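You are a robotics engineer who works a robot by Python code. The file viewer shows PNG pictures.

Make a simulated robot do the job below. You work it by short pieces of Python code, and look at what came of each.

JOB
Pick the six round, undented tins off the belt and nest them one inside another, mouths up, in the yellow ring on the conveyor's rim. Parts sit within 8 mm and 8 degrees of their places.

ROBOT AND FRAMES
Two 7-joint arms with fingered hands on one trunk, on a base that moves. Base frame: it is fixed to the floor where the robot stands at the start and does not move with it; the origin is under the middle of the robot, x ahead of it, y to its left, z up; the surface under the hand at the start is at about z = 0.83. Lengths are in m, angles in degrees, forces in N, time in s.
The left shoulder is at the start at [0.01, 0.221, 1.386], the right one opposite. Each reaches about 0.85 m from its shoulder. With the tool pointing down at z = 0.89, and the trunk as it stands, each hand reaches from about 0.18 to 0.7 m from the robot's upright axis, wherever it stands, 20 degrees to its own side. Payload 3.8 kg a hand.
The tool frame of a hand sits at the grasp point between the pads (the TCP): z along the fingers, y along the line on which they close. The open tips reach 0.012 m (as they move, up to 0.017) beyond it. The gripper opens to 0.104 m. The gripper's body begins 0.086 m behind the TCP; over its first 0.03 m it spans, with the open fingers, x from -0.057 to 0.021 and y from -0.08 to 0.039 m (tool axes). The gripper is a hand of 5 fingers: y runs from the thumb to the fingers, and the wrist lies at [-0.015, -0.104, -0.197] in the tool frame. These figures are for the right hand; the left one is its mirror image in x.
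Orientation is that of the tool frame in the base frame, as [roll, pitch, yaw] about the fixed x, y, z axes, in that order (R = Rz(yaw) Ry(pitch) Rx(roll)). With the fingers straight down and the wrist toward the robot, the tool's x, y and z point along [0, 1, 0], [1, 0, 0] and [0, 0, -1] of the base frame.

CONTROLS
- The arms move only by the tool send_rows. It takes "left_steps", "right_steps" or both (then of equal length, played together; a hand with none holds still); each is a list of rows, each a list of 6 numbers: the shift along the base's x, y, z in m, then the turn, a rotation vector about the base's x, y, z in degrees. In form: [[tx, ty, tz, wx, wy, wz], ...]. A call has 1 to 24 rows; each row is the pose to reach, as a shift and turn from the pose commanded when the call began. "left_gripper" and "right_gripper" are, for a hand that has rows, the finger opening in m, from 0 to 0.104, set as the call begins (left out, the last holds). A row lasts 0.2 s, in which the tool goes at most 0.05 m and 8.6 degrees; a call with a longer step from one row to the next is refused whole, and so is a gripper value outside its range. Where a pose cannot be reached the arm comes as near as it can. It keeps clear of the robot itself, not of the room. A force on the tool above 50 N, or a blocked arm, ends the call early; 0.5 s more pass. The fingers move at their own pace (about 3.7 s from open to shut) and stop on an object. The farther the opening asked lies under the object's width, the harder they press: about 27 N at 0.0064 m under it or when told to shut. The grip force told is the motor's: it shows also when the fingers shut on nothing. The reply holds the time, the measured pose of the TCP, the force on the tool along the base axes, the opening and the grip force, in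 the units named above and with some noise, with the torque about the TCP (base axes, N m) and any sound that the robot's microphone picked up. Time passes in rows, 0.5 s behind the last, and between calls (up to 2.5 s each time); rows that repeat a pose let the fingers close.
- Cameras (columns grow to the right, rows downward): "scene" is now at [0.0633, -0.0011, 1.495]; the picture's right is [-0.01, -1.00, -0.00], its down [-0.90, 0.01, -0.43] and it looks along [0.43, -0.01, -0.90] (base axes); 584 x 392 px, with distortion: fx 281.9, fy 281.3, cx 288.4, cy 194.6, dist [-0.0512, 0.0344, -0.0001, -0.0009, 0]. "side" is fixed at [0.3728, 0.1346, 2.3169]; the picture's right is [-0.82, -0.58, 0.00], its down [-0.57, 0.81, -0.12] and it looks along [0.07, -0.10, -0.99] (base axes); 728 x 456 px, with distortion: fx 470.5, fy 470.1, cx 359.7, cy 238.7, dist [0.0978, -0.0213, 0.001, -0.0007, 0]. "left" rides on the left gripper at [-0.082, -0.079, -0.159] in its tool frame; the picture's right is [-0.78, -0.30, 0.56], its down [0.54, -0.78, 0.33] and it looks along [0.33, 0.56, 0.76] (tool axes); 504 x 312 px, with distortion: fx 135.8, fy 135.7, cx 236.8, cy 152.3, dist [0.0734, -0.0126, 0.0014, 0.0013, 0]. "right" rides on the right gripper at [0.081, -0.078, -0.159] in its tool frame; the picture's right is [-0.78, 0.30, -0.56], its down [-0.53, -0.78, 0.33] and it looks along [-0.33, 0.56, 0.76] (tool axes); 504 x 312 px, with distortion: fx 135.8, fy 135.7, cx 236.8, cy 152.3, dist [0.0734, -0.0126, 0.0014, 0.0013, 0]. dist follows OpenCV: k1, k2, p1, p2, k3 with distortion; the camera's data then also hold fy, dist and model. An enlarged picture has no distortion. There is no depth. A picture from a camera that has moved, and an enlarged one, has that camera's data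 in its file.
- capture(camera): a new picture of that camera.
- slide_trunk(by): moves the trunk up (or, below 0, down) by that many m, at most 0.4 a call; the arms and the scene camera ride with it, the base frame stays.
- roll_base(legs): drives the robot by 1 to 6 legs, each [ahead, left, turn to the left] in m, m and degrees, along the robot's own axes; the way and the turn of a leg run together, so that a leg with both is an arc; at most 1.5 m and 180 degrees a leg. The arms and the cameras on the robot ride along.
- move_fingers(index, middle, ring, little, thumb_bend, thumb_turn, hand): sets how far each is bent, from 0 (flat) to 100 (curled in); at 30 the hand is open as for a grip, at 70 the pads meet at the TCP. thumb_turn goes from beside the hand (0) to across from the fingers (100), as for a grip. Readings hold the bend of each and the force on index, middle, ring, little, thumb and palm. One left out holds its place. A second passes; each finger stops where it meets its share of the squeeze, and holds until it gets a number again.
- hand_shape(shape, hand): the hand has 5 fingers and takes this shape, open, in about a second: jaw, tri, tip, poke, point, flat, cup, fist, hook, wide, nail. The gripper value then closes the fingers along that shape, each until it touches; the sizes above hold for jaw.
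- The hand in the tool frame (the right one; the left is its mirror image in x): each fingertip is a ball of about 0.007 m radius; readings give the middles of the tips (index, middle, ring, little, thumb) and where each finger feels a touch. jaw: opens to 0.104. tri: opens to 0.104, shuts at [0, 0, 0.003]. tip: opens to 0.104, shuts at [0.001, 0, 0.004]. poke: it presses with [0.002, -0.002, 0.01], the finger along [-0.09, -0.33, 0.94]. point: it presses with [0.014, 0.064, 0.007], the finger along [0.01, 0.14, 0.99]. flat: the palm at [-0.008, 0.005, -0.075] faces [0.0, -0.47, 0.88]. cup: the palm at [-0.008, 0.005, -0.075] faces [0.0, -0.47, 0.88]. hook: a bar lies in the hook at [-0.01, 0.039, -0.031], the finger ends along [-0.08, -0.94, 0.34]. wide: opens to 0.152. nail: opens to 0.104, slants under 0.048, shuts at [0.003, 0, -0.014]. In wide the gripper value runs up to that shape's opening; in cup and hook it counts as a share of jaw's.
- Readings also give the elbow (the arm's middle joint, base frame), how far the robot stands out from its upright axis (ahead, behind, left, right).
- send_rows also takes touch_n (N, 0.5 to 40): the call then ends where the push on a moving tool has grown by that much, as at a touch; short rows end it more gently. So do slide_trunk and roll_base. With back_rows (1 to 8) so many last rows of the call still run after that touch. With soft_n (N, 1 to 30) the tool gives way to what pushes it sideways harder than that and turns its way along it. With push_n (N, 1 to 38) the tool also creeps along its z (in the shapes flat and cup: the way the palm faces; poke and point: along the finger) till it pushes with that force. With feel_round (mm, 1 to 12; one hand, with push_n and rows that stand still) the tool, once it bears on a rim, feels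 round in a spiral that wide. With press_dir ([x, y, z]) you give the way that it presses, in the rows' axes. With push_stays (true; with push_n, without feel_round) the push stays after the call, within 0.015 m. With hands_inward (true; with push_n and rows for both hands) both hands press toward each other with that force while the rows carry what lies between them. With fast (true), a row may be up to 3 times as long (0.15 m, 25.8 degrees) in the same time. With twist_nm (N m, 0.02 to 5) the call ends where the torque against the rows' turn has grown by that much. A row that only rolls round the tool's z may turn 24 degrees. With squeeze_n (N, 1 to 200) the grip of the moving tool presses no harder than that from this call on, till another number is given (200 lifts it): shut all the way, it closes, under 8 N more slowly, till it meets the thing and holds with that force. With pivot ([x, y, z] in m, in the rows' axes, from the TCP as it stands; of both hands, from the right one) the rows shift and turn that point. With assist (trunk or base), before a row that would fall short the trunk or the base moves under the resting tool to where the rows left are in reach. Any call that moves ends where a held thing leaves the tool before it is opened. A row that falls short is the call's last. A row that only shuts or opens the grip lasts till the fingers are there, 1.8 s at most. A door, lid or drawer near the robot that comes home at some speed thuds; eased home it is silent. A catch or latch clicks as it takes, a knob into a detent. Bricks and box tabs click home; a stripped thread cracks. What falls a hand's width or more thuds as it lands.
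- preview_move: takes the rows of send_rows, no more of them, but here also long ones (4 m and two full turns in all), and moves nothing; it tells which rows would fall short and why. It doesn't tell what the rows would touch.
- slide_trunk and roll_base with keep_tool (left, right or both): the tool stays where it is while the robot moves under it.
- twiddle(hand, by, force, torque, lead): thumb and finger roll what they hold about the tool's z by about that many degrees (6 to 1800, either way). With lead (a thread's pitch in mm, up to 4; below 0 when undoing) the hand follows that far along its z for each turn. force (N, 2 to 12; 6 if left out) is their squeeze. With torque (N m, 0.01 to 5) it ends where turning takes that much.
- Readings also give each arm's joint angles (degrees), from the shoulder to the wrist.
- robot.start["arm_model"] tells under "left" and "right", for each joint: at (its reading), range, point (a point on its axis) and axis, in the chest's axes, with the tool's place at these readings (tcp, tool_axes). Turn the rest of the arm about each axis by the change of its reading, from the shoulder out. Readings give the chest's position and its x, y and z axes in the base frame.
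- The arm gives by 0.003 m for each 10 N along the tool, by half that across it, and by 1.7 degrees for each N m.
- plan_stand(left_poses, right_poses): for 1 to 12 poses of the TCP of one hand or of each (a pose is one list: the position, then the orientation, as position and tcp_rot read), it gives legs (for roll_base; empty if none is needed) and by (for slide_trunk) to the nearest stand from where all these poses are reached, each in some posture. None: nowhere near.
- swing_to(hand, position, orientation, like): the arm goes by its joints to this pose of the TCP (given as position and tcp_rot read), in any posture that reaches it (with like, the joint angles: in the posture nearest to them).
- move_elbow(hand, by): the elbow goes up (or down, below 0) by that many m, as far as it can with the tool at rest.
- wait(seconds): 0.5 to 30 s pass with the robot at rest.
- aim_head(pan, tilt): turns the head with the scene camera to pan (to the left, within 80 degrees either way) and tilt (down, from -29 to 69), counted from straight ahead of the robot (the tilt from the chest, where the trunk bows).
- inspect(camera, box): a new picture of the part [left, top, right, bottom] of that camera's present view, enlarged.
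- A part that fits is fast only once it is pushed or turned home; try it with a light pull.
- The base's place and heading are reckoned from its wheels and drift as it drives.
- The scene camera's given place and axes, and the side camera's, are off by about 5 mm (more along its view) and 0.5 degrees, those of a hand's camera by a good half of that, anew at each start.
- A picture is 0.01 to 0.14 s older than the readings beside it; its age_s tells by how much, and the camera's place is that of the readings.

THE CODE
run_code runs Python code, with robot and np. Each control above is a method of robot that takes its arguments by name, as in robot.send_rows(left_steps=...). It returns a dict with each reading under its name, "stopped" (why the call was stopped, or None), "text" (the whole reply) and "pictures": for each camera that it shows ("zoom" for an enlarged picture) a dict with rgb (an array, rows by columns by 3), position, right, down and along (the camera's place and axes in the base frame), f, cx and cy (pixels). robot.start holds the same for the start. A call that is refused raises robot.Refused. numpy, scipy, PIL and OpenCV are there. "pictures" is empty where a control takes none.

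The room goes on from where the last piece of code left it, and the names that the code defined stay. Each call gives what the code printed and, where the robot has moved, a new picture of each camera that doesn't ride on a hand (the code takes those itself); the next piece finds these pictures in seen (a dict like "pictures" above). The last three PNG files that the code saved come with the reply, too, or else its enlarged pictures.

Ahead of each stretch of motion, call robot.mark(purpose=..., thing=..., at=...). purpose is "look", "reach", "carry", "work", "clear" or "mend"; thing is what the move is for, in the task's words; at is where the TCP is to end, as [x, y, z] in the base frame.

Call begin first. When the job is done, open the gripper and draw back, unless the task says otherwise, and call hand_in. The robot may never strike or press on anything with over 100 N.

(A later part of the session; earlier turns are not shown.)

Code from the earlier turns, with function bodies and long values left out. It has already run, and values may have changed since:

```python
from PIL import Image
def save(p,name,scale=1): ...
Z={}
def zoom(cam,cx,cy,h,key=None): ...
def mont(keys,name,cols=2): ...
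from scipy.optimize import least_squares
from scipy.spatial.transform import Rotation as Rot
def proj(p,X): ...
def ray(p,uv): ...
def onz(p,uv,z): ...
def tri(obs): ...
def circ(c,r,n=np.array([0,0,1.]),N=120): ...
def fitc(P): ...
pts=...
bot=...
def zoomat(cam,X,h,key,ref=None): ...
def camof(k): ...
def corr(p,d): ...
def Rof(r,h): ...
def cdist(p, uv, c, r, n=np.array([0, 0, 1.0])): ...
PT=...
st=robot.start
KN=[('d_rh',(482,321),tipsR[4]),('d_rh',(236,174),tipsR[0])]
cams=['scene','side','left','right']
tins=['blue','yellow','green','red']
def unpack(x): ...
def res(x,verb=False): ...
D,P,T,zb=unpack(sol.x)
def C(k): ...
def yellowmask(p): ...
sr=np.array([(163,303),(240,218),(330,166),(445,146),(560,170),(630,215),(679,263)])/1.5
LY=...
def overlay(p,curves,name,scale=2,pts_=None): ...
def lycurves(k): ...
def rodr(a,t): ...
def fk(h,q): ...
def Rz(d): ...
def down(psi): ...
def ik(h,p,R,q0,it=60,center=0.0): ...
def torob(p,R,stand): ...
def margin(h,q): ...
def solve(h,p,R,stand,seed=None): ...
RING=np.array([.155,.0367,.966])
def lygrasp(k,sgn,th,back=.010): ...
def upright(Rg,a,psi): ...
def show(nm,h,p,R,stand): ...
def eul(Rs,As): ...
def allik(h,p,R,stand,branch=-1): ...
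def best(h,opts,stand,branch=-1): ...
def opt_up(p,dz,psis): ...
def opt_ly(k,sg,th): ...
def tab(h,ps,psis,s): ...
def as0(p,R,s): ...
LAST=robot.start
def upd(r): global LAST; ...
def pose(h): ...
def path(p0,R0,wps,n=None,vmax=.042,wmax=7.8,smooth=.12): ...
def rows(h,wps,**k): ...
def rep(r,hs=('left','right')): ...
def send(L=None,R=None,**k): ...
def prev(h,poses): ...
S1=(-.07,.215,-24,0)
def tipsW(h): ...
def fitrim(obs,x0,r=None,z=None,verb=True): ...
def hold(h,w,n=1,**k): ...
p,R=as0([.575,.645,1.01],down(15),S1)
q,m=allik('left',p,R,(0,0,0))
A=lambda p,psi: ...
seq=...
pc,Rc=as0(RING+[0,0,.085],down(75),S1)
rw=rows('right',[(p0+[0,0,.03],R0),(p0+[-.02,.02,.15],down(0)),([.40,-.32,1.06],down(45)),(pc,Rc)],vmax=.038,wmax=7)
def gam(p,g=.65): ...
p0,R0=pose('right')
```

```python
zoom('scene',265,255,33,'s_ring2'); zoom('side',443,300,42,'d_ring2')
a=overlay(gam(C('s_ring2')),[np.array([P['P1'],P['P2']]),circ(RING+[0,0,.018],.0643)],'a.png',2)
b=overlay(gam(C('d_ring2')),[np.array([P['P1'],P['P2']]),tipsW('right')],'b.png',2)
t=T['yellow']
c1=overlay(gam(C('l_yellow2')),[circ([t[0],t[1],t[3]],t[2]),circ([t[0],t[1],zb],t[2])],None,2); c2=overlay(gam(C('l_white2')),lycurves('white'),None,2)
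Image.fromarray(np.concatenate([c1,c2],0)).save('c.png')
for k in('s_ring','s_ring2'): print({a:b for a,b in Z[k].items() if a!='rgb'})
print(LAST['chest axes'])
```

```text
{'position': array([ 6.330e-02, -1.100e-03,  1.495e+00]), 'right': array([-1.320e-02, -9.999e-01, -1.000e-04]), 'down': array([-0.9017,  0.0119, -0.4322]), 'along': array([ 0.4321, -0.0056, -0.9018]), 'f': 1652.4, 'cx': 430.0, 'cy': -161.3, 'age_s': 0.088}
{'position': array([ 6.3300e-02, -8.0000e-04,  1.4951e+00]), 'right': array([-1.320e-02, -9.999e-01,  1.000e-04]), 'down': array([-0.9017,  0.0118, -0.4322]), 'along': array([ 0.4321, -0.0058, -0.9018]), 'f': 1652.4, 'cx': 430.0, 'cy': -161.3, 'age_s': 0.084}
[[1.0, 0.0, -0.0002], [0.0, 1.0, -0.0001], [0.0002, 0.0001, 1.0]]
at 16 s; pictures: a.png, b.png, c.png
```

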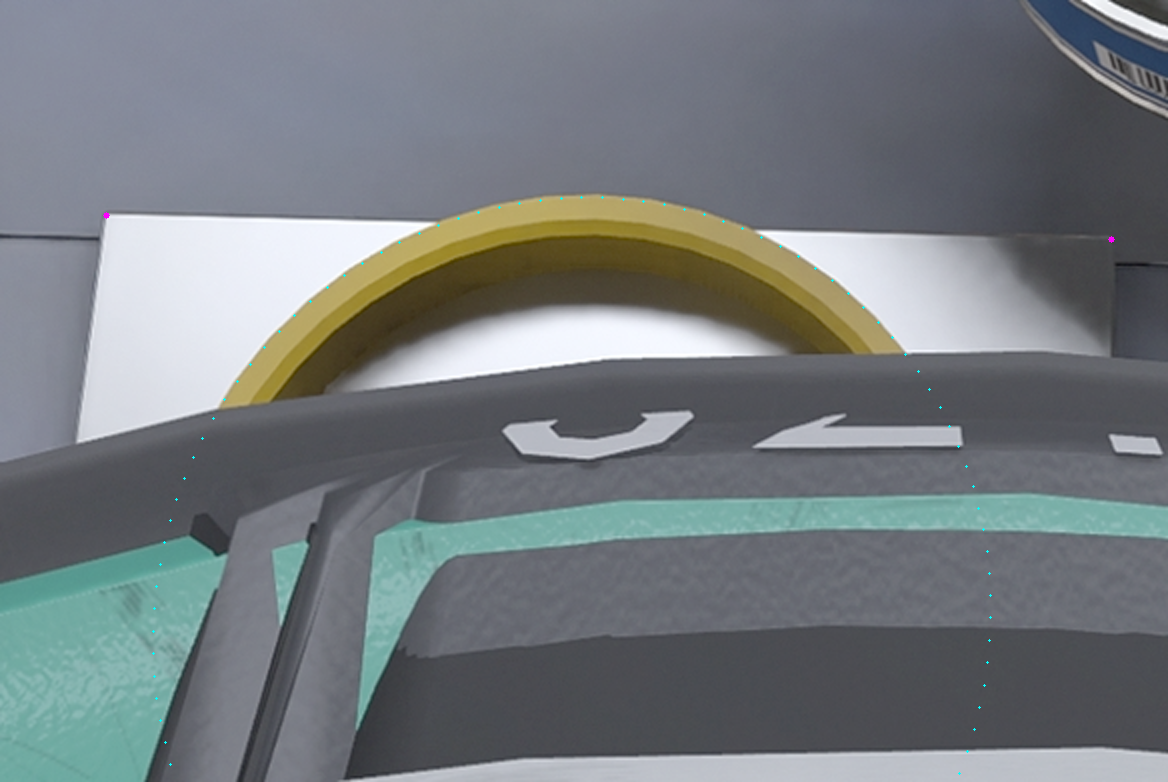

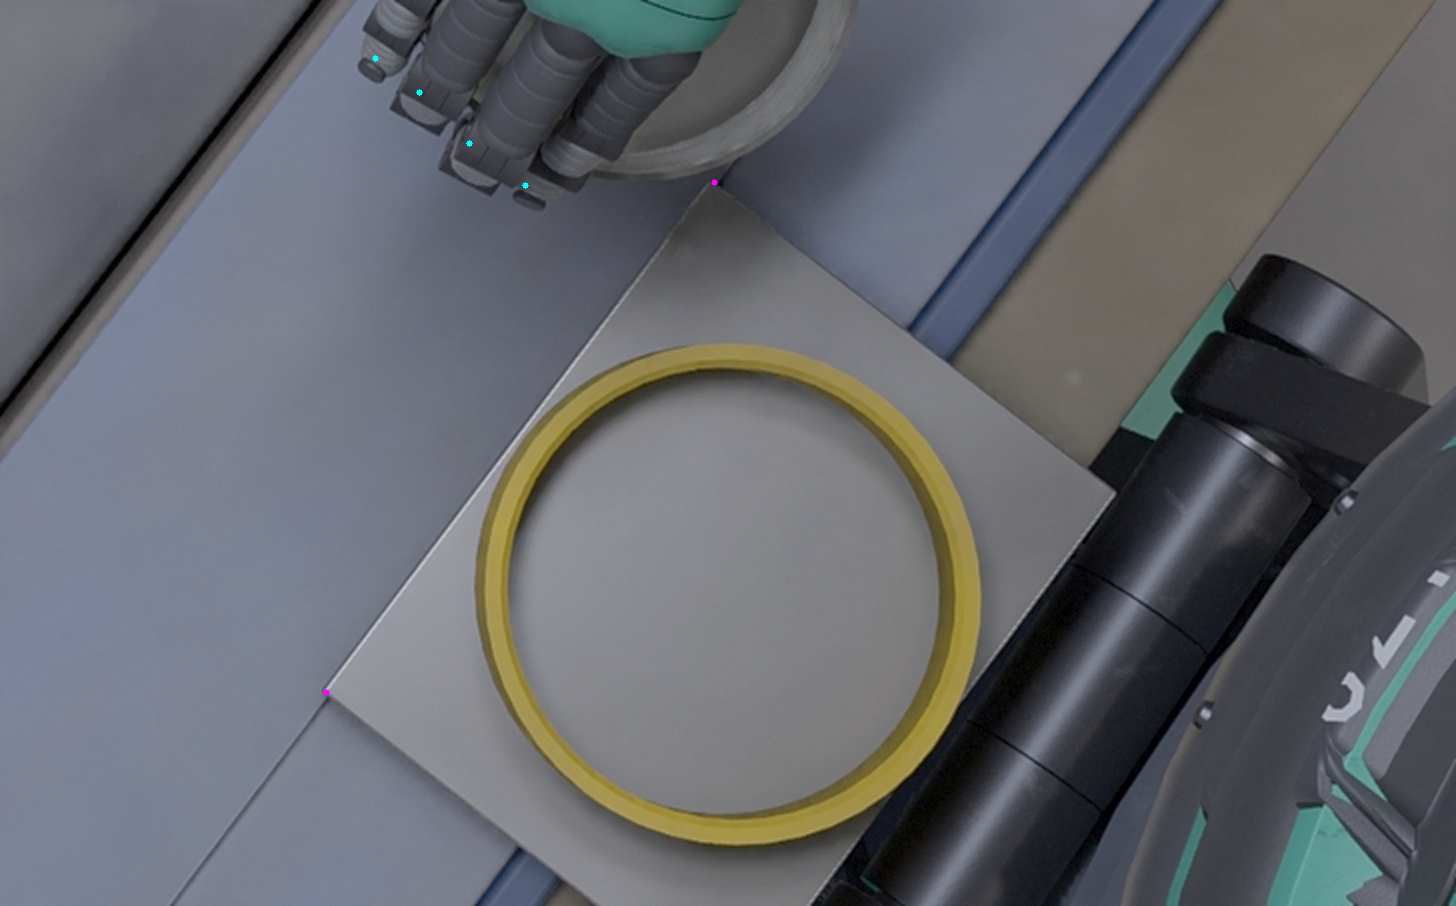

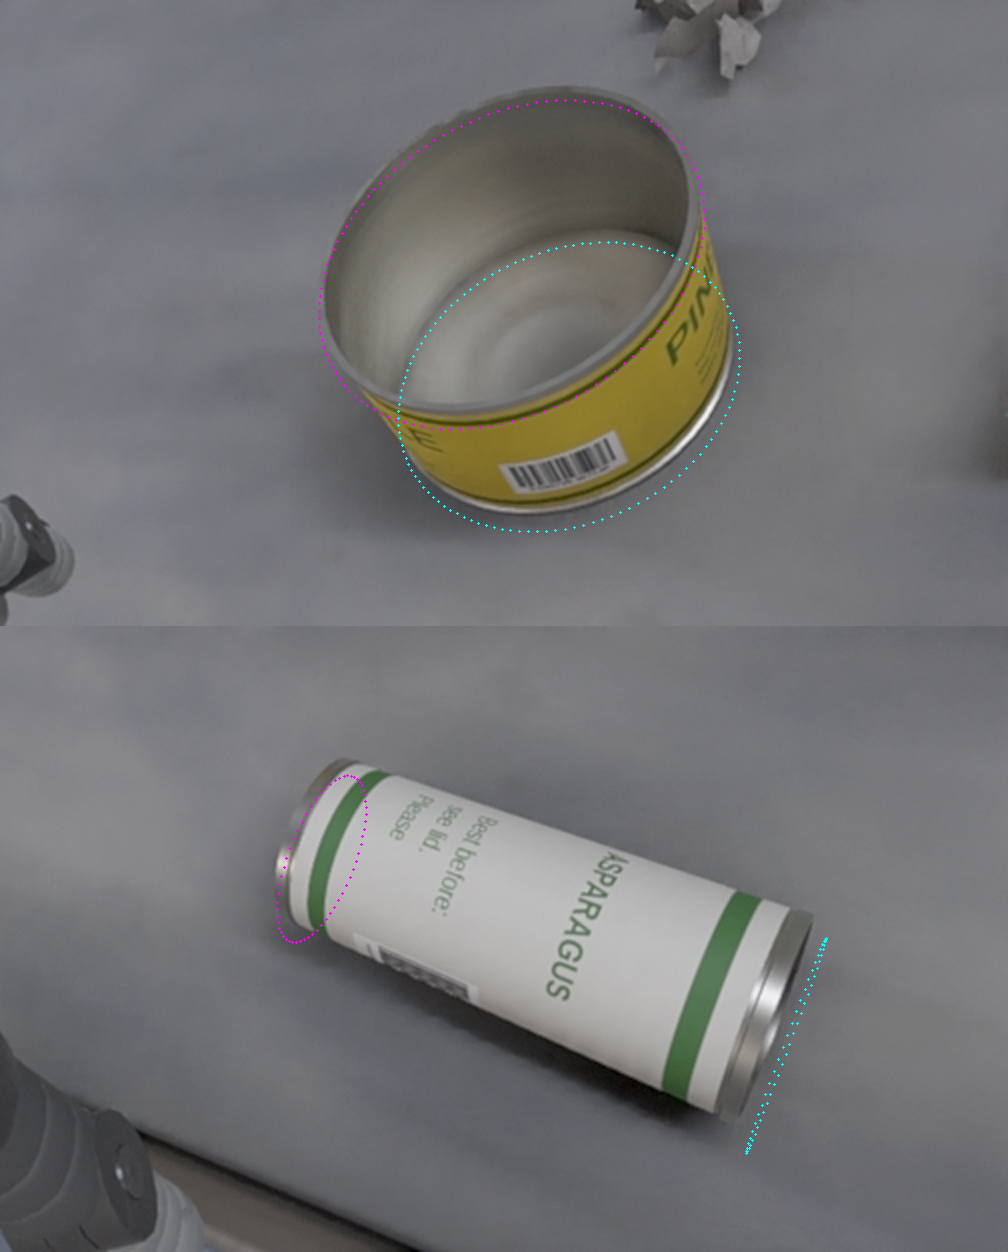

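```python
def Mof(p):
    U,_,Vt=np.linalg.svd(np.array([p['right'],p['down'],p['along']]).T); return U@Vt
MNT={}
for h in('left','right'):
    p=st['pictures'][h]; R=Rof(st,h); MNT[h]=(R.T@(p['position']-np.array(st[h+'_position'])),R.T@Mof(p))
def toolpose(p,h):
    R=Mof(p)@MNT[h][1].T; return np.asarray(p['position'])-R@MNT[h][0],R
for k in('r_b1','r_b2','r_b5','r_ring'):
    p,R=toolpose(Z[k],'right'); print(k,np.round(p,4),np.round(Rot.from_matrix(R).as_euler('xyz',degrees=True),2))
print(robot.capture(camera='right').keys())
s2=lambda L,s=2:(np.array(L,float)+.5)/s-.5
PT['P1'].update({'r_ring':s2((741,341)),'d_ring2':s2((326,693)),'s_ring2':s2((105,214))}); PT['P2'].update({'r_ring':s2((484,619)),'r_b5':s2((280,167)),'d_ring2':s2((714,183)),'s_ring2':s2((1111,238))})
PT['P3']={'r_ring':s2((87,270)),'d_ring2':s2((1117,492))}
CY={k:{'top':{a:b for a,b in pts.items() if a.endswith(k)},'bot':{a:b for a,b in bot.items() if a.endswith(k)}} for k in tins}
CY['yellow']['top']['l_yellow2']=s2([(320,305),(565,86),(700,190),(450,414),(400,155),(610,360)]); CY['yellow']['bot']['l_yellow2']=s2([(735,340),(670,458),(535,514),(450,496)])
CY['blue2']={'top':{'s_b2':s2([(230,152),(454,320),(340,423),(112,240)],1.7),'d_b2':s2([(425,298),(582,452),(425,594),(276,440)],1.7)},'bot':{}}
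CY['ring']={'top':{'r_ring':s2([(287,215),(400,96),(600,172),(694,345),(560,459),(380,393)]),'d_ring2':s2([(981,600),(735,343),(735,845),(485,595)]),'s_ring':sr},'bot':{'r_ring':s2([(277,275),(330,390),(530,488)])}}
HB={'top':{'s_b5':s2([(904,385),(880,505),(750,657),(570,699),(400,650),(295,552)]),'r_b5':s2([(465,68),(350,125),(306,240),(345,400),(560,95),(698,245)])},'bot':{'s_b5':s2([(580,771),(400,712),(790,702),(320,615)]),'r_b5':s2([(223,340),(275,495),(390,575)])}}
pb2,Rb2=toolpose(Z['r_b2'],'right'); tp=pb2+np.array([[0.0058,0.0753,-0.0079],[-0.012,0.0765,-0.007],[-0.0276,0.0767,-0.0118],[-0.0003,-0.0774,-0.0086]])@Rb2.T
KN2=KN+[('s_b2',s2(u,1.7),X) for u,X in zip([(498,123),(551,129),(611,125),(615,521)],tp)]+[('r_b2',s2(u,1.7),X) for u,X in zip([(621,84),(658,113),(700,132)],tp)]
pb5,Rb5=toolpose(Z['r_b5'],'right'); tch=pb5+np.array([t for t in LAST['right_touch'] if t])@Rb5.T
EP={'r_b2':'e1','r_b5':'e2','r_ring':'e2','l_yellow2':'e3'}
class V:
    def __init__(s): s.i={}; s.x=[]
    def add(s,k,v): v=np.atleast_1d(v); s.i[k]=slice(len(s.x),len(s.x)+len(v)); s.x+=list(v)
    def get(s,x): return {k:x[v] for k,v in s.i.items()}
v=V()
for c in cams: v.add(c,D[c])
for e in('e1','e2','e3','e0left','e0right'): v.add(e,np.zeros(6))
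for k,o in PT.items(): v.add(k,tri([(C(a),b) for a,b in o.items()])[0])
for k in tins: v.add(k,T[k])
v.add('blue2',[.493,-.541]); v.add('ring',[.155,.037,.0643,.984]); v.add('zb',zb); v.add('hb',list(pb5)+[0,0])
def res2(x,verb=False):
    g=v.get(x); out=[]; cache={}
    def cc(a):
        if a not in cache:
            c=camof(a); cache[a]=corr(Z[a],g[c]+(g[EP.get(a,'e0'+c)] if c in('left','right') else 0))
        return cache[a]
    def put(nm,e,s):
        out.extend(np.ravel(e)/s)
        if verb and np.abs(np.ravel(e)/s).max()>1.7: print(nm,np.round(np.ravel(e)/s,1))
    for c in cams: put(c,g[c],(1 if c in('scene','side') else .55)*np.array([.004,.004,.008,.006,.006,.006]))
    for e in('e1','e2','e3','e0left','e0right'): put(e,g[e],np.array([.0004]*3+[.001]*3))
    for k,o in PT.items():
        for a,b in o.items(): put(k+a,proj(cc(a),g[k])[0]-b,.8)
    zp=(g['P1'][2]+g['P2'][2]+g['P3'][2])/3
    put('flat',[g[k][2]-zp for k in('P1','P2','P3')],.0002)
    for k,o in CY.items():
        t=g[k] if k!='blue2' else np.r_[g[k],g['blue'][2:]]
        for e,z in(('top',t[3]),('bot',zp if k=='ring' else g['zb'][0])):
            for a,b in o[e].items(): put(k+e+a,cdist(cc(a),b,[t[0],t[1],z],t[2]),1.1)
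    n=np.r_[g['hb'][3:],1]; n/=np.linalg.norm(n); c=g['hb'][:3]; H=g['blue'][3]-g['zb'][0]
    for e,cx in(('top',c),('bot',c-n*H)):
        for a,b in HB[e].items(): put('hb'+e+a,cdist(cc(a),b,cx,g['blue'][2],n),1.2)
    dd=np.linalg.norm(np.cross(tch-c,n),axis=1); put('touch',dd-dd.mean(),.0006)
    for a,b,X in KN2: put('tip'+a,proj(cc(a),X)[0]-b,3.5)
    return np.array(out)
sol=least_squares(res2,np.array(v.x),loss='soft_l1',x_scale=.001); res2(sol.x,True); G=v.get(sol.x)
for k,a in G.items(): print(k,np.round(a,4) if len(a)!=6 else (np.round(a[:3]*1000,1),np.round(np.degrees(a[3:]),2)))
print(Rb5.T@(G['hb'][:3]-pb5),np.degrees(G['hb'][3:]))
```

```text
r_b1 [ 0.4446 -0.5806  0.9244] [179.97   0.2   79.97]
r_b2 [ 0.4448 -0.5806  0.9244] [179.95   0.21  79.96]
r_b5 [ 0.2765 -0.0713  1.0497] [-179.94    0.52 -171.11]
r_ring [ 0.2765 -0.0713  1.0497] [-179.94    0.52 -171.11]
dict_keys(['stopped', 'text', 'taken', 'pictures'])
left [-2.5  0.3 -0.4  0.9 -0.   0.4]
P1r_ring [ 2.5 -0.4]
bluetops_blue [-0.1 -0.4  1.6  0.5  0.6 -2.5]
bluebots_blue [ 0.3  1.  -0.2  0.1  1.7]
yellowbots_yellow [ 0.   2.7 -0.3  1.1]
yellowbotl_yellow2 [-0.3 -2.1 -0.9 -0.1]
greentopd_green [-0.5  1.   0.3  1.8]
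greentopr_green [-0.1  1.8 -0.   0.1]
greenbotl_green [-1.8 -1.2  1.1]
redtopl_red [ 0.  -0.3  2.5 -0.7]
ringtopr_ring [ 0.2  1.5  0.5  0.5 -0.2  3. ]
hbtops_b5 [-0.6 -0.9  1.7 -0.  -0.8  0. ]
hbbots_b5 [-0.3 -0.1  1.9 -1.5]
tipd_rh [ 0.1 -2.3]
scene (array([ 0.2,  1.8, -9.9]), array([0.56, 0.23, 0.25]))
side (array([-1.8, -1. , -1.3]), array([ 0.05,  0.08, -0.04]))
left (array([-5.6,  0.6, -1.8]), array([ 0.16, -0.01,  0.08]))
right (array([-3.6,  1.3, -1.8]), array([-0.13,  0.28,  0.09]))
e1 (array([ 0.,  0., -0.]), array([-0.,  0.,  0.]))
e2 (array([-0. , -0. , -0.1]), array([-0.01,  0.  ,  0.01]))
e3 (array([-0.1,  0.1, -0. ]), array([-0.02, -0.01,  0.  ]))
e0left (array([ 0.1, -0.1, -0. ]), array([0.03, 0.01, 0.  ]))
e0right (array([-0.1,  0. ,  0.1]), array([0.  , 0.01, 0.  ]))
A [ 0.82   -0.3072  0.834 ]
B [ 0.6724 -0.3274  0.8332]
C [ 0.7023 -0.5449  0.8327]
D [ 0.8465 -0.5235  0.8362]
P1 [0.2236 0.1217 0.9652]
P2 [ 0.2162 -0.0471  0.9653]
L1 [0.5504 0.2002 0.8717]
L2 [0.5698 0.0819 0.8715]
P3 [ 0.0837 -0.0414  0.9653]
blue [ 0.4437 -0.5813  0.0562  0.8823]
yellow [0.5997 0.6563 0.0495 0.898 ]
green [ 0.4145 -0.2803  0.0422  0.9143]
red [0.4993 0.2768 0.0364 0.9289]
blue2 [ 0.493  -0.5394]
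ring [0.1545 0.0403 0.0641 0.9874]
zb [0.8321]
hb [ 0.2733 -0.0707  1.0544 -0.0701  0.1579]
[ 0.00306362  0.00112541 -0.00469943] [-4.01768396  9.04859766]
at 16 s; pictures: none, as the robot has not moved
```

```python
D={c:G[c] for c in cams}; T={k:G[k] for k in tins}; zb=G['zb'][0]; RING=np.array([G['ring'][0],G['ring'][1],.9653]); ZR=G['ring'][3]
n=np.r_[G['hb'][3:],1]; n/=np.linalg.norm(n); c=G['hb'][:3]; HBl=.0502
overlay(gam(C('s_b5')),[circ(c,.0562,n),circ(c-n*HBl,.0562,n),tipsW('right')],'a.png',2); overlay(gam(C('r_b5')),[circ(c,.0562,n),circ(c-n*HBl,.0562,n),tipsW('right')],'b.png',2)
overlay(gam(C('r_ring')),[circ([*RING[:2],ZR],.0641),circ(RING,.0641),circ([*RING[:2],ZR-.002],.058),circ(RING,.058)],'c.png',2)
nt=Rb5.T@n; bt=Rb5.T@(c-n*HBl-pb5); print(nt,bt)
def level(R,nt):
    a=R@nt; w=np.cross(a,[0,0,1.]); return Rot.from_rotvec(w/np.linalg.norm(w)*np.arctan2(np.linalg.norm(w),a[2])).as_matrix()@R
for psi in(99,110,120,130):
    R=level(down(psi),nt); p=RING-R@bt
    print(psi,np.round(p,4),np.round(allik('right',p+[0,0,.035],R,(0,0,0))[0]),prev('right',[(p+[0,0,.035],R),(p,R),(p+[0,0,.05],R)]))
```

```text
[ 0.03534724  0.16334005 -0.98593641] [ 0.00128918 -0.00707426  0.04479458]
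99 [0.1574 0.0404 1.0106] [-19.   9. -32. 138.  40. -95. -55.] every row is in reach
right fingertips at the last pose, as now bent (base frame): [[0.142, 0.099, 1.069], [0.159, 0.1, 1.065], [0.176, 0.097, 1.068], [0.192, 0.096, 1.083], [0.166, -0.019, 1.051]]
110 [0.1573 0.0409 1.0106] [-11.  11. -34. 133.  48. -99. -57.] every row is in reach
right fingertips at the last pose, as now bent (base frame): [[0.131, 0.096, 1.069], [0.147, 0.099, 1.065], [0.165, 0.1, 1.068], [0.181, 0.102, 1.083], [0.177, -0.016, 1.051]]
120 [0.1572 0.0414 1.0106] [  0.  17. -40. 129.  59. -97. -57.] every row is in reach
right fingertips at the last pose, as now bent (base frame): [[0.121, 0.091, 1.069], [0.137, 0.097, 1.065], [0.155, 0.101, 1.068], [0.17, 0.106, 1.083], [0.186, -0.011, 1.051]]
130 [0.1569 0.0419 1.0106] [ 12.  22. -49. 124.  70. -95. -59.] every row is in reach
right fingertips at the last pose, as now bent (base frame): [[0.113, 0.085, 1.069], [0.127, 0.094, 1.065], [0.144, 0.1, 1.068], [0.158, 0.108, 1.083], [0.195, -0.004, 1.051]]
at 16 s; pictures: scene, side, a.png, b.png, c.png
```

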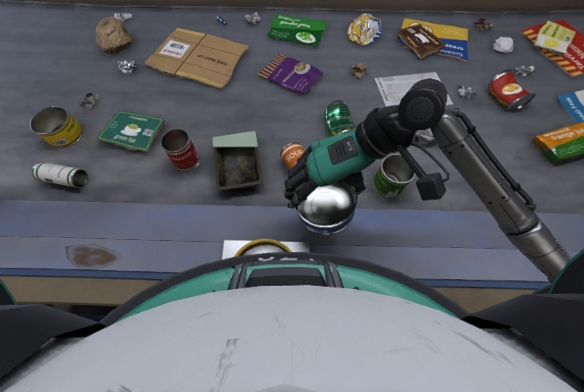

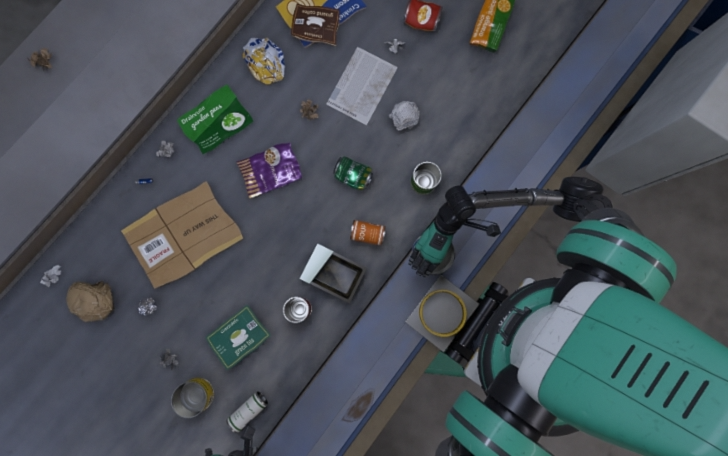

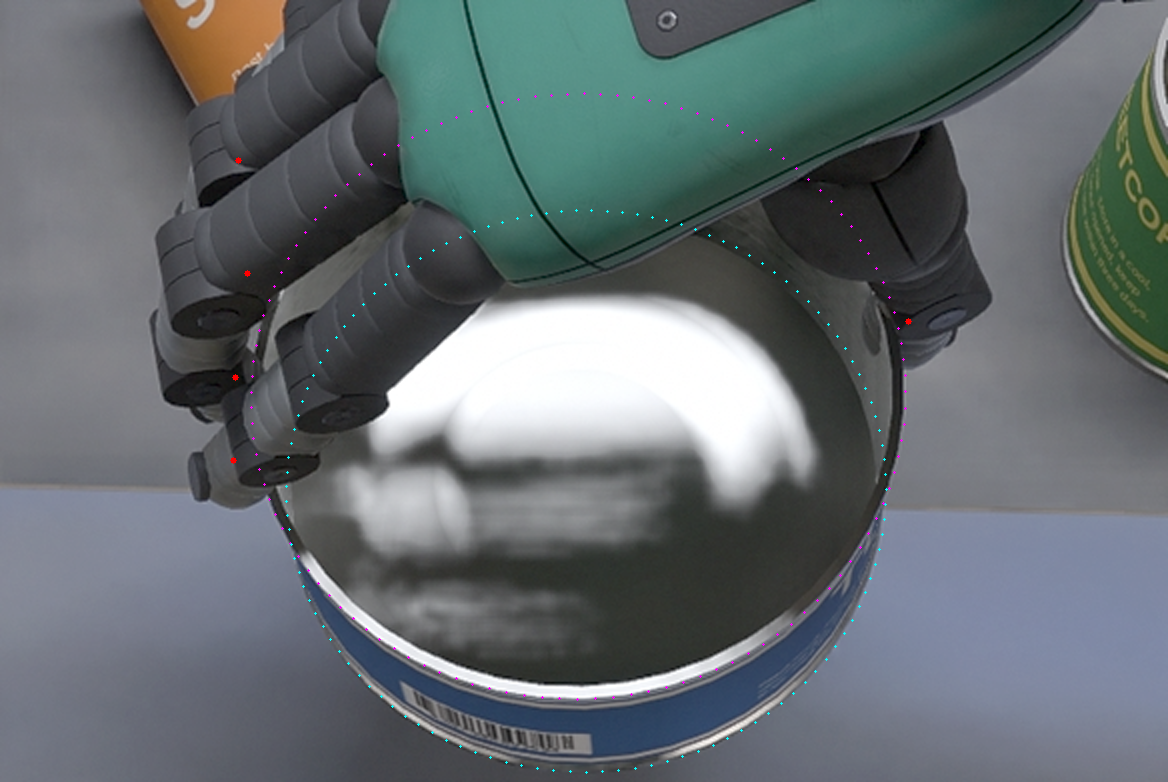

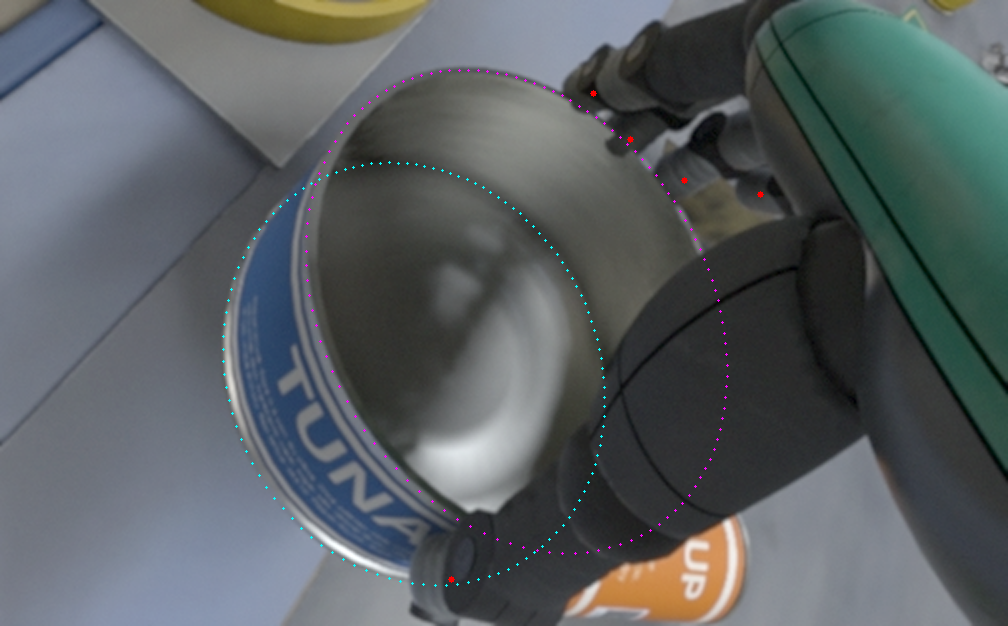

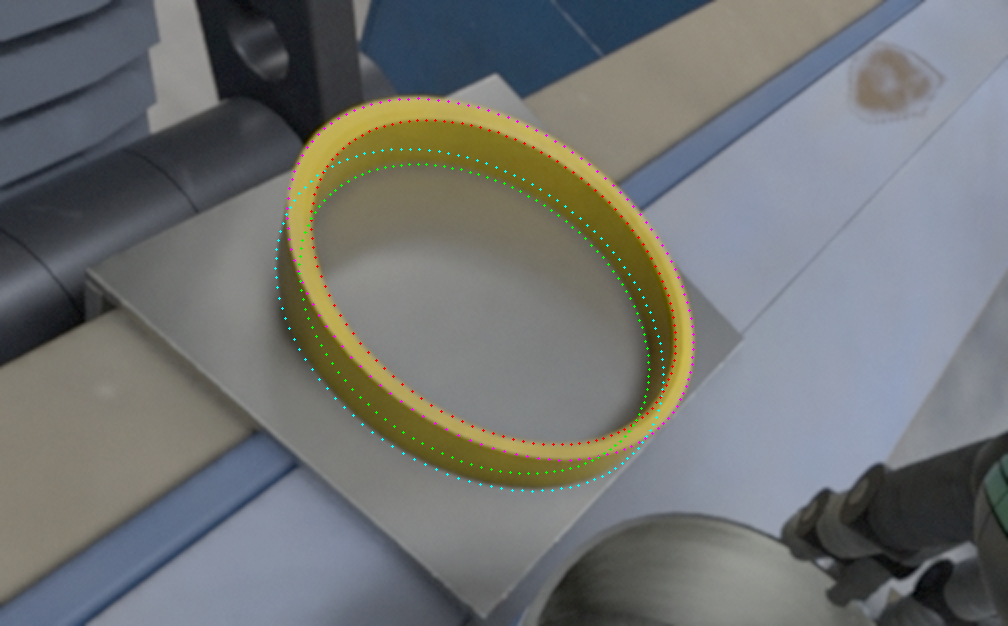

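```python
def pose(h):
    return toolpose(robot.capture(camera=h)['pictures'][h],h)
Rp=level(down(112),nt); pp=RING-Rp@bt
robot.mark(purpose='carry',thing='blue tin',at=pp.tolist())
r=send(R=rows('right',[([.2,0,1.055],level(down(108),nt)),(pp+[0,0,.033],Rp)],vmax=.02,wmax=3)); print(r.get('right_touch'))
```

```text
t 18.5 stopped None base [-0.0025, -0.0002, 0.0] chest [-0.0297, 0.0007, 1.3851] ["right joints allow a turn about the tool's z of: [40.0, -170.0]"]
right {'position': [0.158, 0.042, 1.043], 'tcp_rot': [170.8, -2.3, -158.2], 'wrist_force': [-0.1, -0.3, -0.6], 'grip_width': 0.1084, 'gripper_force': 9.5, 'finger forces': [3.9, 4.0, 1.2, 0.0, 9.1, 0.0], 'bend': [29.0, 30.0, 35.0, 36.0, 38.0, 97.0], 'fingertips': [[0.0055, 0.0611, 0.0024], [-0.0114, 0.0577, 0.0052], [-0.0286, 0.0525, -0.0004], [-0.0431, 0.0516, -0.0154], [0.0003, -0.0613, 0.001]], 'joint angles': [3.0, 25.2, -44.7, 131.4, 59.6, -85.9, -47.9], 'elbow': [0.0436, -0.3278, 1.1124]}
[[0.0056, 0.0566, 0.0033], [-0.0099, 0.0544, 0.0035], [-0.024, 0.0479, 0.0009], None, [0.0017, -0.0557, -0.0017]]
at 19 s; pictures: scene, side
```

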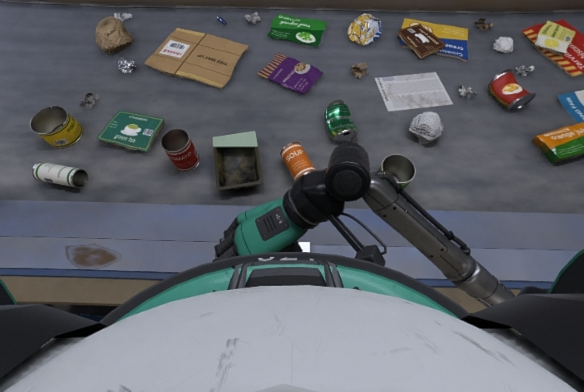

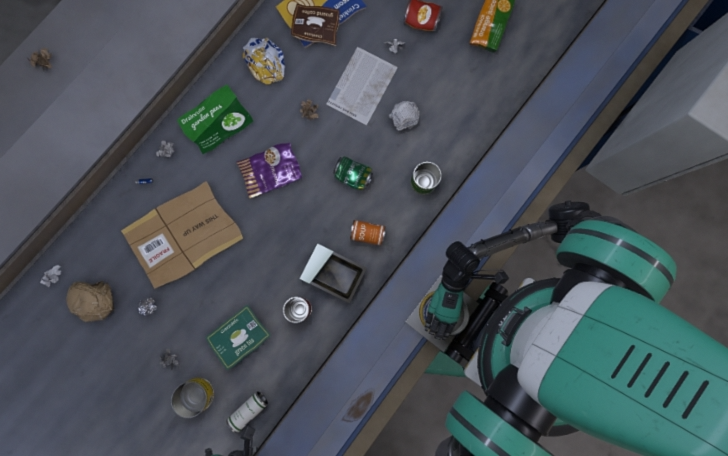

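```python
p0,R0=pose('right'); print(p0,p0+R0@bt,R0@nt)
cv=[circ(p0+R0@bt+R0@nt*HBl,.0562,R0@nt),circ(p0+R0@bt,.0562,R0@nt),circ([*RING[:2],ZR],.0641),circ(RING,.0641)]
zoomat('right',p0-[0,0,.03],55,'r_b6'); zoomat('side',p0,38,'d_b6')
overlay(gam(C('r_b6')),cv,'a.png',2.5); overlay(gam(C('d_b6')),cv,'b.png',2)
```

```text
[0.1579231  0.04137494 1.04415295] [0.15497668 0.04035793 0.99889209] [0.00298274 0.00574598 0.99997904]
at 19 s; pictures: a.png, b.png
```

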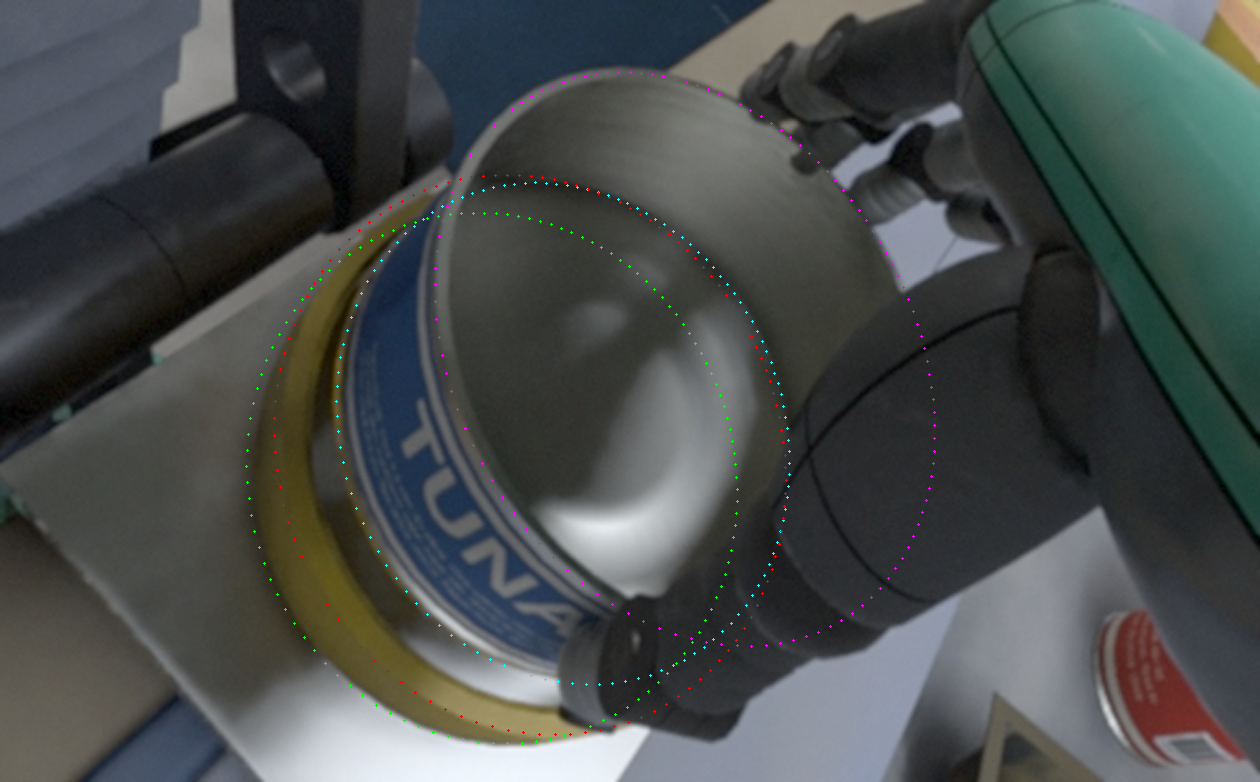

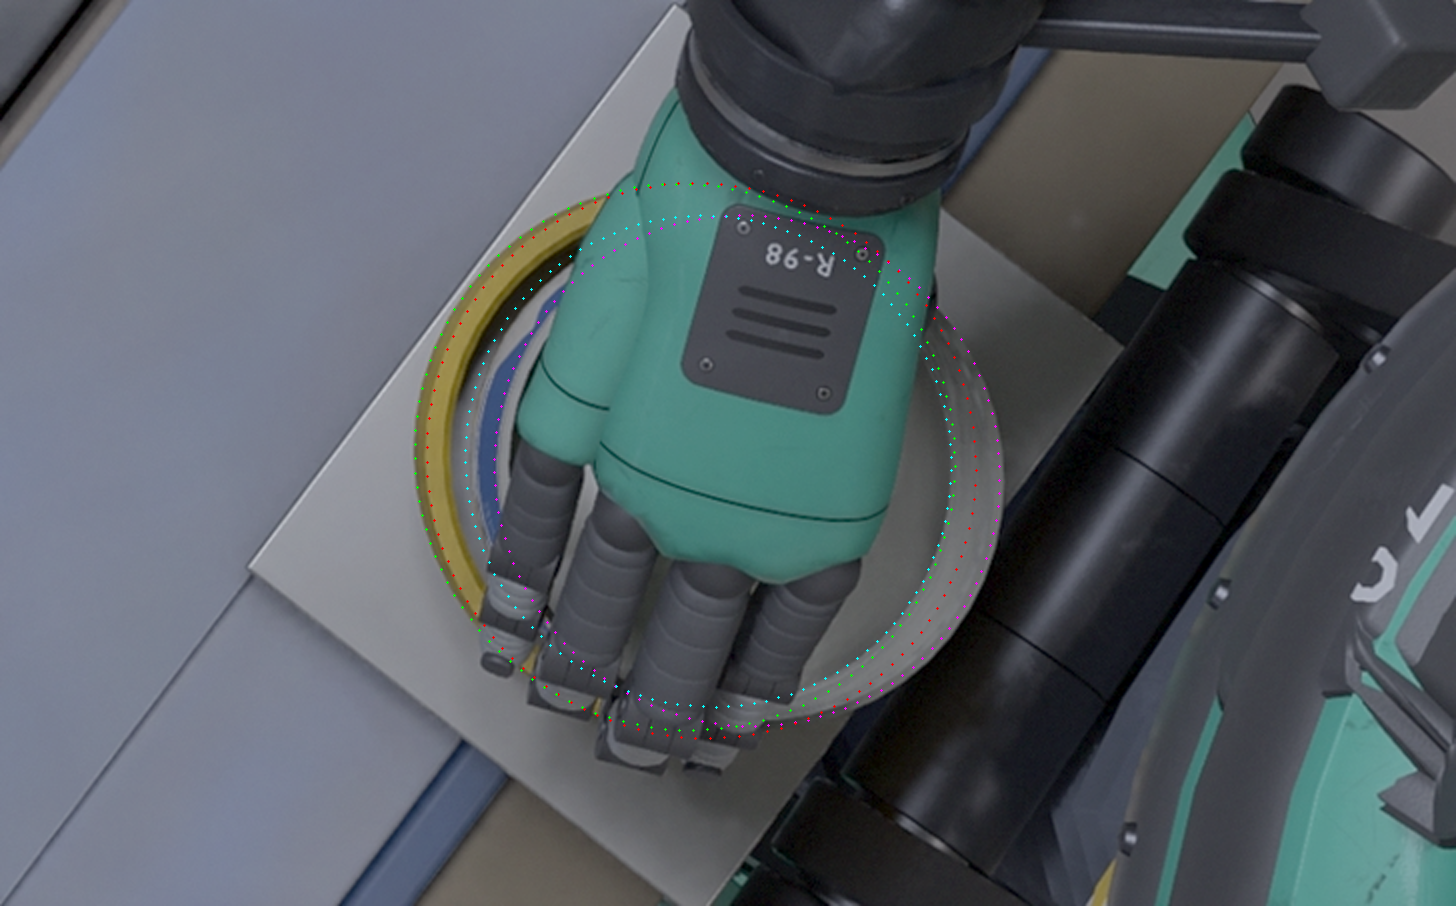

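```python
def line(d,n,w=(0,0,0)):
    v=np.minimum(1,np.minimum(np.arange(n)+1.,n-np.arange(n)-.3)/2.2); t=np.cumsum(v)/v.sum()
    return np.outer(t,np.r_[d,w])
r=send(R=line([-.0004,0,-.0355],9),touch_n=3); print(r.get('right_touch'))
p0,R0=pose('right'); print(p0+R0@bt)
cv=[circ(RING+[0,0,HBl],.0562),circ([*RING[:2],ZR],.0641)]
zoomat('right',p0-[0,0,.02],55,'r_b7'); overlay(gam(C('r_b7')),cv,'a.png',2.5)
```

```text
t 21.0 stopped stopped in row 9 (right hand): the force on the tool changed by as much as was asked; the commanded pose now lies on the row's line, as far along as the tool got base [-0.0025, -0.0002, 0.0] chest [-0.0295, 0.0007, 1.3853] ["right joints allow a turn about the tool's z of: [50.0, -170.0]", "stopped in row 9 (right hand): the force on the tool changed by as much as was asked; the commanded pose now lies on the row's line, as far along as the tool got"]
right {'position': [0.1576, 0.0427, 1.0118], 'tcp_rot': [170.8, -2.5, -157.6], 'wrist_force': [-0.2, 0.1, -0.8], 'grip_width': 0.1085, 'gripper_force': 8.9, 'finger forces': [4.0, 4.4, 1.4, 0.0, 9.1, 0.1], 'bend': [29.0, 31.0, 35.0, 36.0, 38.0, 97.0], 'fingertips': [[0.0055, 0.0611, 0.0024], [-0.0113, 0.0581, 0.0044], [-0.0286, 0.0525, -0.0004], [-0.0431, 0.0516, -0.0154], [-0.0011, -0.0613, 0.0002]], 'joint angles': [0.8, 25.7, -45.3, 127.4, 58.6, -82.8, -53.0], 'elbow': [0.0355, -0.3302, 1.1144]}
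[[0.0054, 0.0559, 0.0027], [-0.0098, 0.0531, 0.0044], [-0.0231, 0.0483, 0.0005], None, [0.0001, -0.0545, -0.002]]
[0.15406589 0.03943461 0.96698221]
at 21 s; pictures: scene, side, a.png
```

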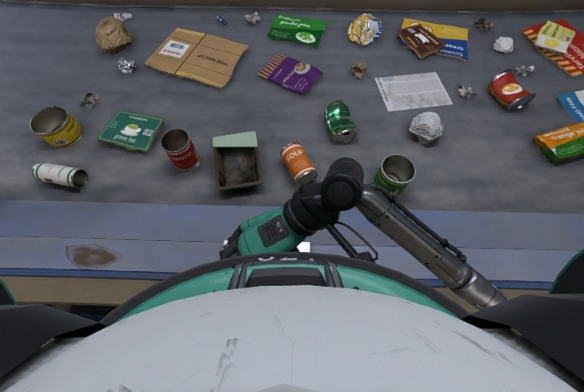

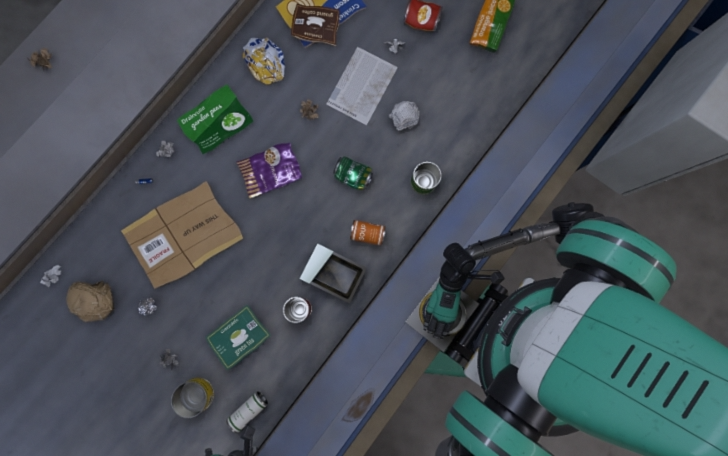

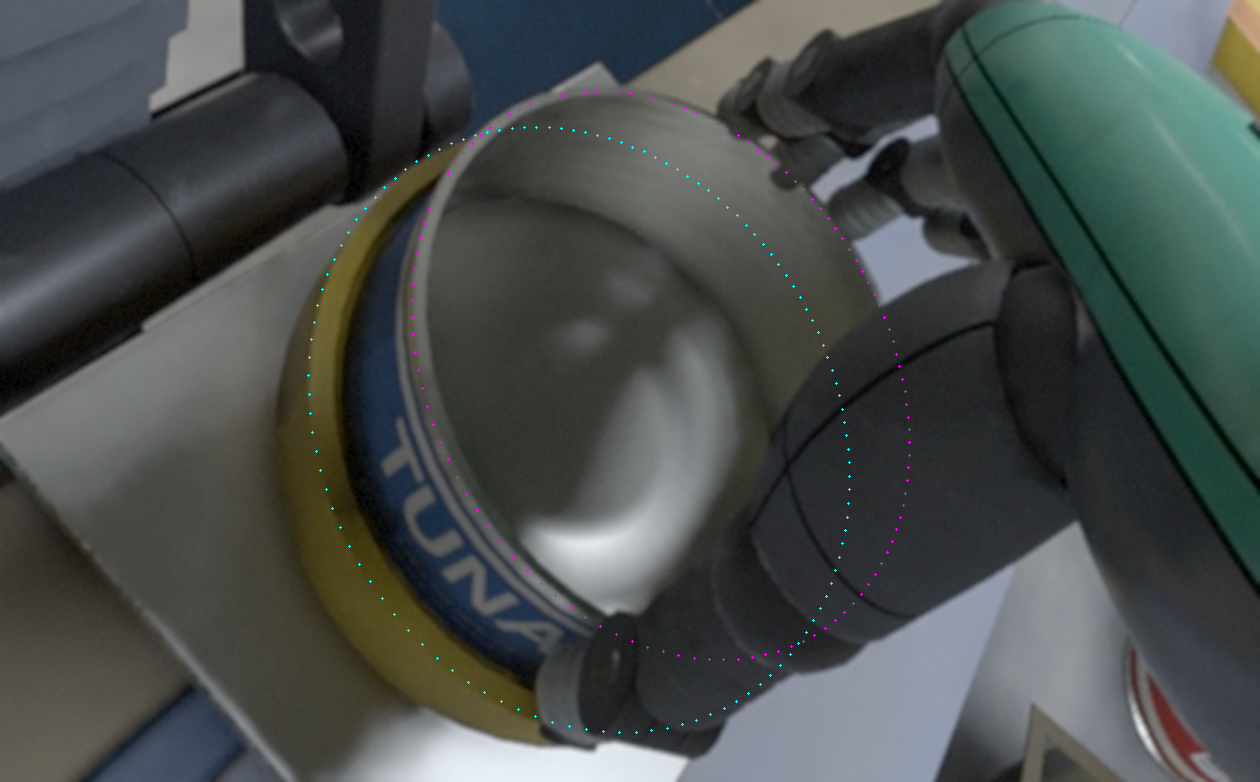

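```python
pr=corr(robot.capture(camera='right')['pictures']['right'],D['right'])
grid=[np.array([[x,y,0] for x in np.arange(-.6,.1,.02)]) for y in(.4,.6,.8,1.0)]
overlay(gam(pr),grid,'a.png',2.5)
LY['white']['top']['l_white2']=s2([(813,915-626),(738,1123-626),(783,1030-626)]); LY['white']['bot']['l_white2']=s2([(343,758-626),(275,880-626),(300,810-626)])
overlay(gam(C('d_orange2')),lycurves('orange'),'b.png',2)
out=[]
for x in(-.1,-.08,-.06,-.04):
  for y in(.14,.18,.22,.26):
    for hd in(-55,-50,-45,-40,-35,-30):
      for tz in(0,-.06):
        s=(x,y,hd,tz); g,pl=opt_ly('orange',-1,22)
        r=[best('left',opt_up([.6,.656,.885],.05,[15,30]),s),best('left',g,s)]
        if min(a[0] for a in r)<3: continue
        r+=[best('left',pl,s),best('right',opt_up(RING+[0,0,.07],.085,range(hd+60,hd+115,10)),s),best('left',opt_up(RING+[0,0,.05],.14,range(hd-110,hd-55,10)),s)]
        out.append((min(a[0] for a in r),s,r))
out.sort(key=lambda a:-a[0])
for o in out[:10]: print(o)
for o in [o for o in out if o[1][3]==0][:10]: print(o)
```

```text
(22, (-0.06, 0.26, -50, -0.06), [(47, 15), (26, (-1, 22)), (22, 140), (27, 60), (24, -160)])
(22, (-0.04, 0.26, -50, -0.06), [(43, 30), (33, (-1, 22)), (23, 140), (23, 60), (22, -160)])
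(21, (-0.08, 0.26, -55, -0.06), [(47, 15), (27, (-1, 22)), (21, 140), (33, 55), (23, -165)])
(21, (-0.06, 0.26, -55, -0.06), [(44, 30), (34, (-1, 22)), (21, 140), (29, 55), (21, -165)])
(21, (-0.04, 0.26, -45, -0.06), [(46, 15), (25, (-1, 22)), (24, 140), (21, 65), (24, -155)])
(19, (-0.1, 0.22, -50, -0.06), [(40, 30), (19, (-1, 22)), (19, 140), (32, 60), (20, -160)])
(19, (-0.08, 0.22, -45, -0.06), [(45, 30), (19, (-1, 22)), (19, 140), (26, 65), (20, -155)])
(19, (-0.04, 0.26, -55, -0.06), [(42, 15), (40, (-1, 22)), (19, 140), (25, 55), (20, -165)])
(18, (-0.1, 0.26, -55, -0.06), [(47, 30), (18, (-1, 22)), (19, 140), (38, 55), (25, -165)])
(18, (-0.08, 0.22, -50, -0.06), [(45, 30), (28, (-1, 22)), (20, 140), (28, 60), (18, -160)])
(17, (-0.04, 0.26, -55, 0), [(41, 15), (25, (-1, 22)), (17, 140), (26, 55), (20, -165)])
(16, (-0.06, 0.26, -55, 0), [(44, 30), (16, (-1, 22)), (16, 140), (30, 55), (21, -165)])
(15, (-0.04, 0.22, -45, 0), [(44, 30), (17, (-1, 22)), (15, 140), (19, 65), (16, -155)])
(15, (-0.04, 0.26, -50, 0), [(43, 30), (15, (-1, 22)), (17, 140), (24, 60), (22, -160)])
(14, (-0.06, 0.22, -50, 0), [(39, 30), (18, (-1, 22)), (14, 140), (25, 60), (16, -160)])
(14, (-0.04, 0.22, -50, 0), [(45, 30), (26, (-1, 22)), (16, 140), (21, 60), (14, -160)])
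(13, (-0.08, 0.22, -55, 0), [(33, 30), (18, (-1, 22)), (13, 140), (31, 55), (15, -165)])
(13, (-0.06, 0.22, -55, 0), [(39, 30), (26, (-1, 22)), (14, 140), (27, 55), (13, -165)])
(12, (-0.04, 0.22, -55, 0), [(43, 30), (33, (-1, 22)), (15, 140), (22, 55), (12, -165)])
(10, (-0.1, 0.18, -55, 0), [(14, 30), (18, (-1, 22)), (10, 140), (33, 55), (10, -165)])
at 21 s; pictures: a.png, b.png
```

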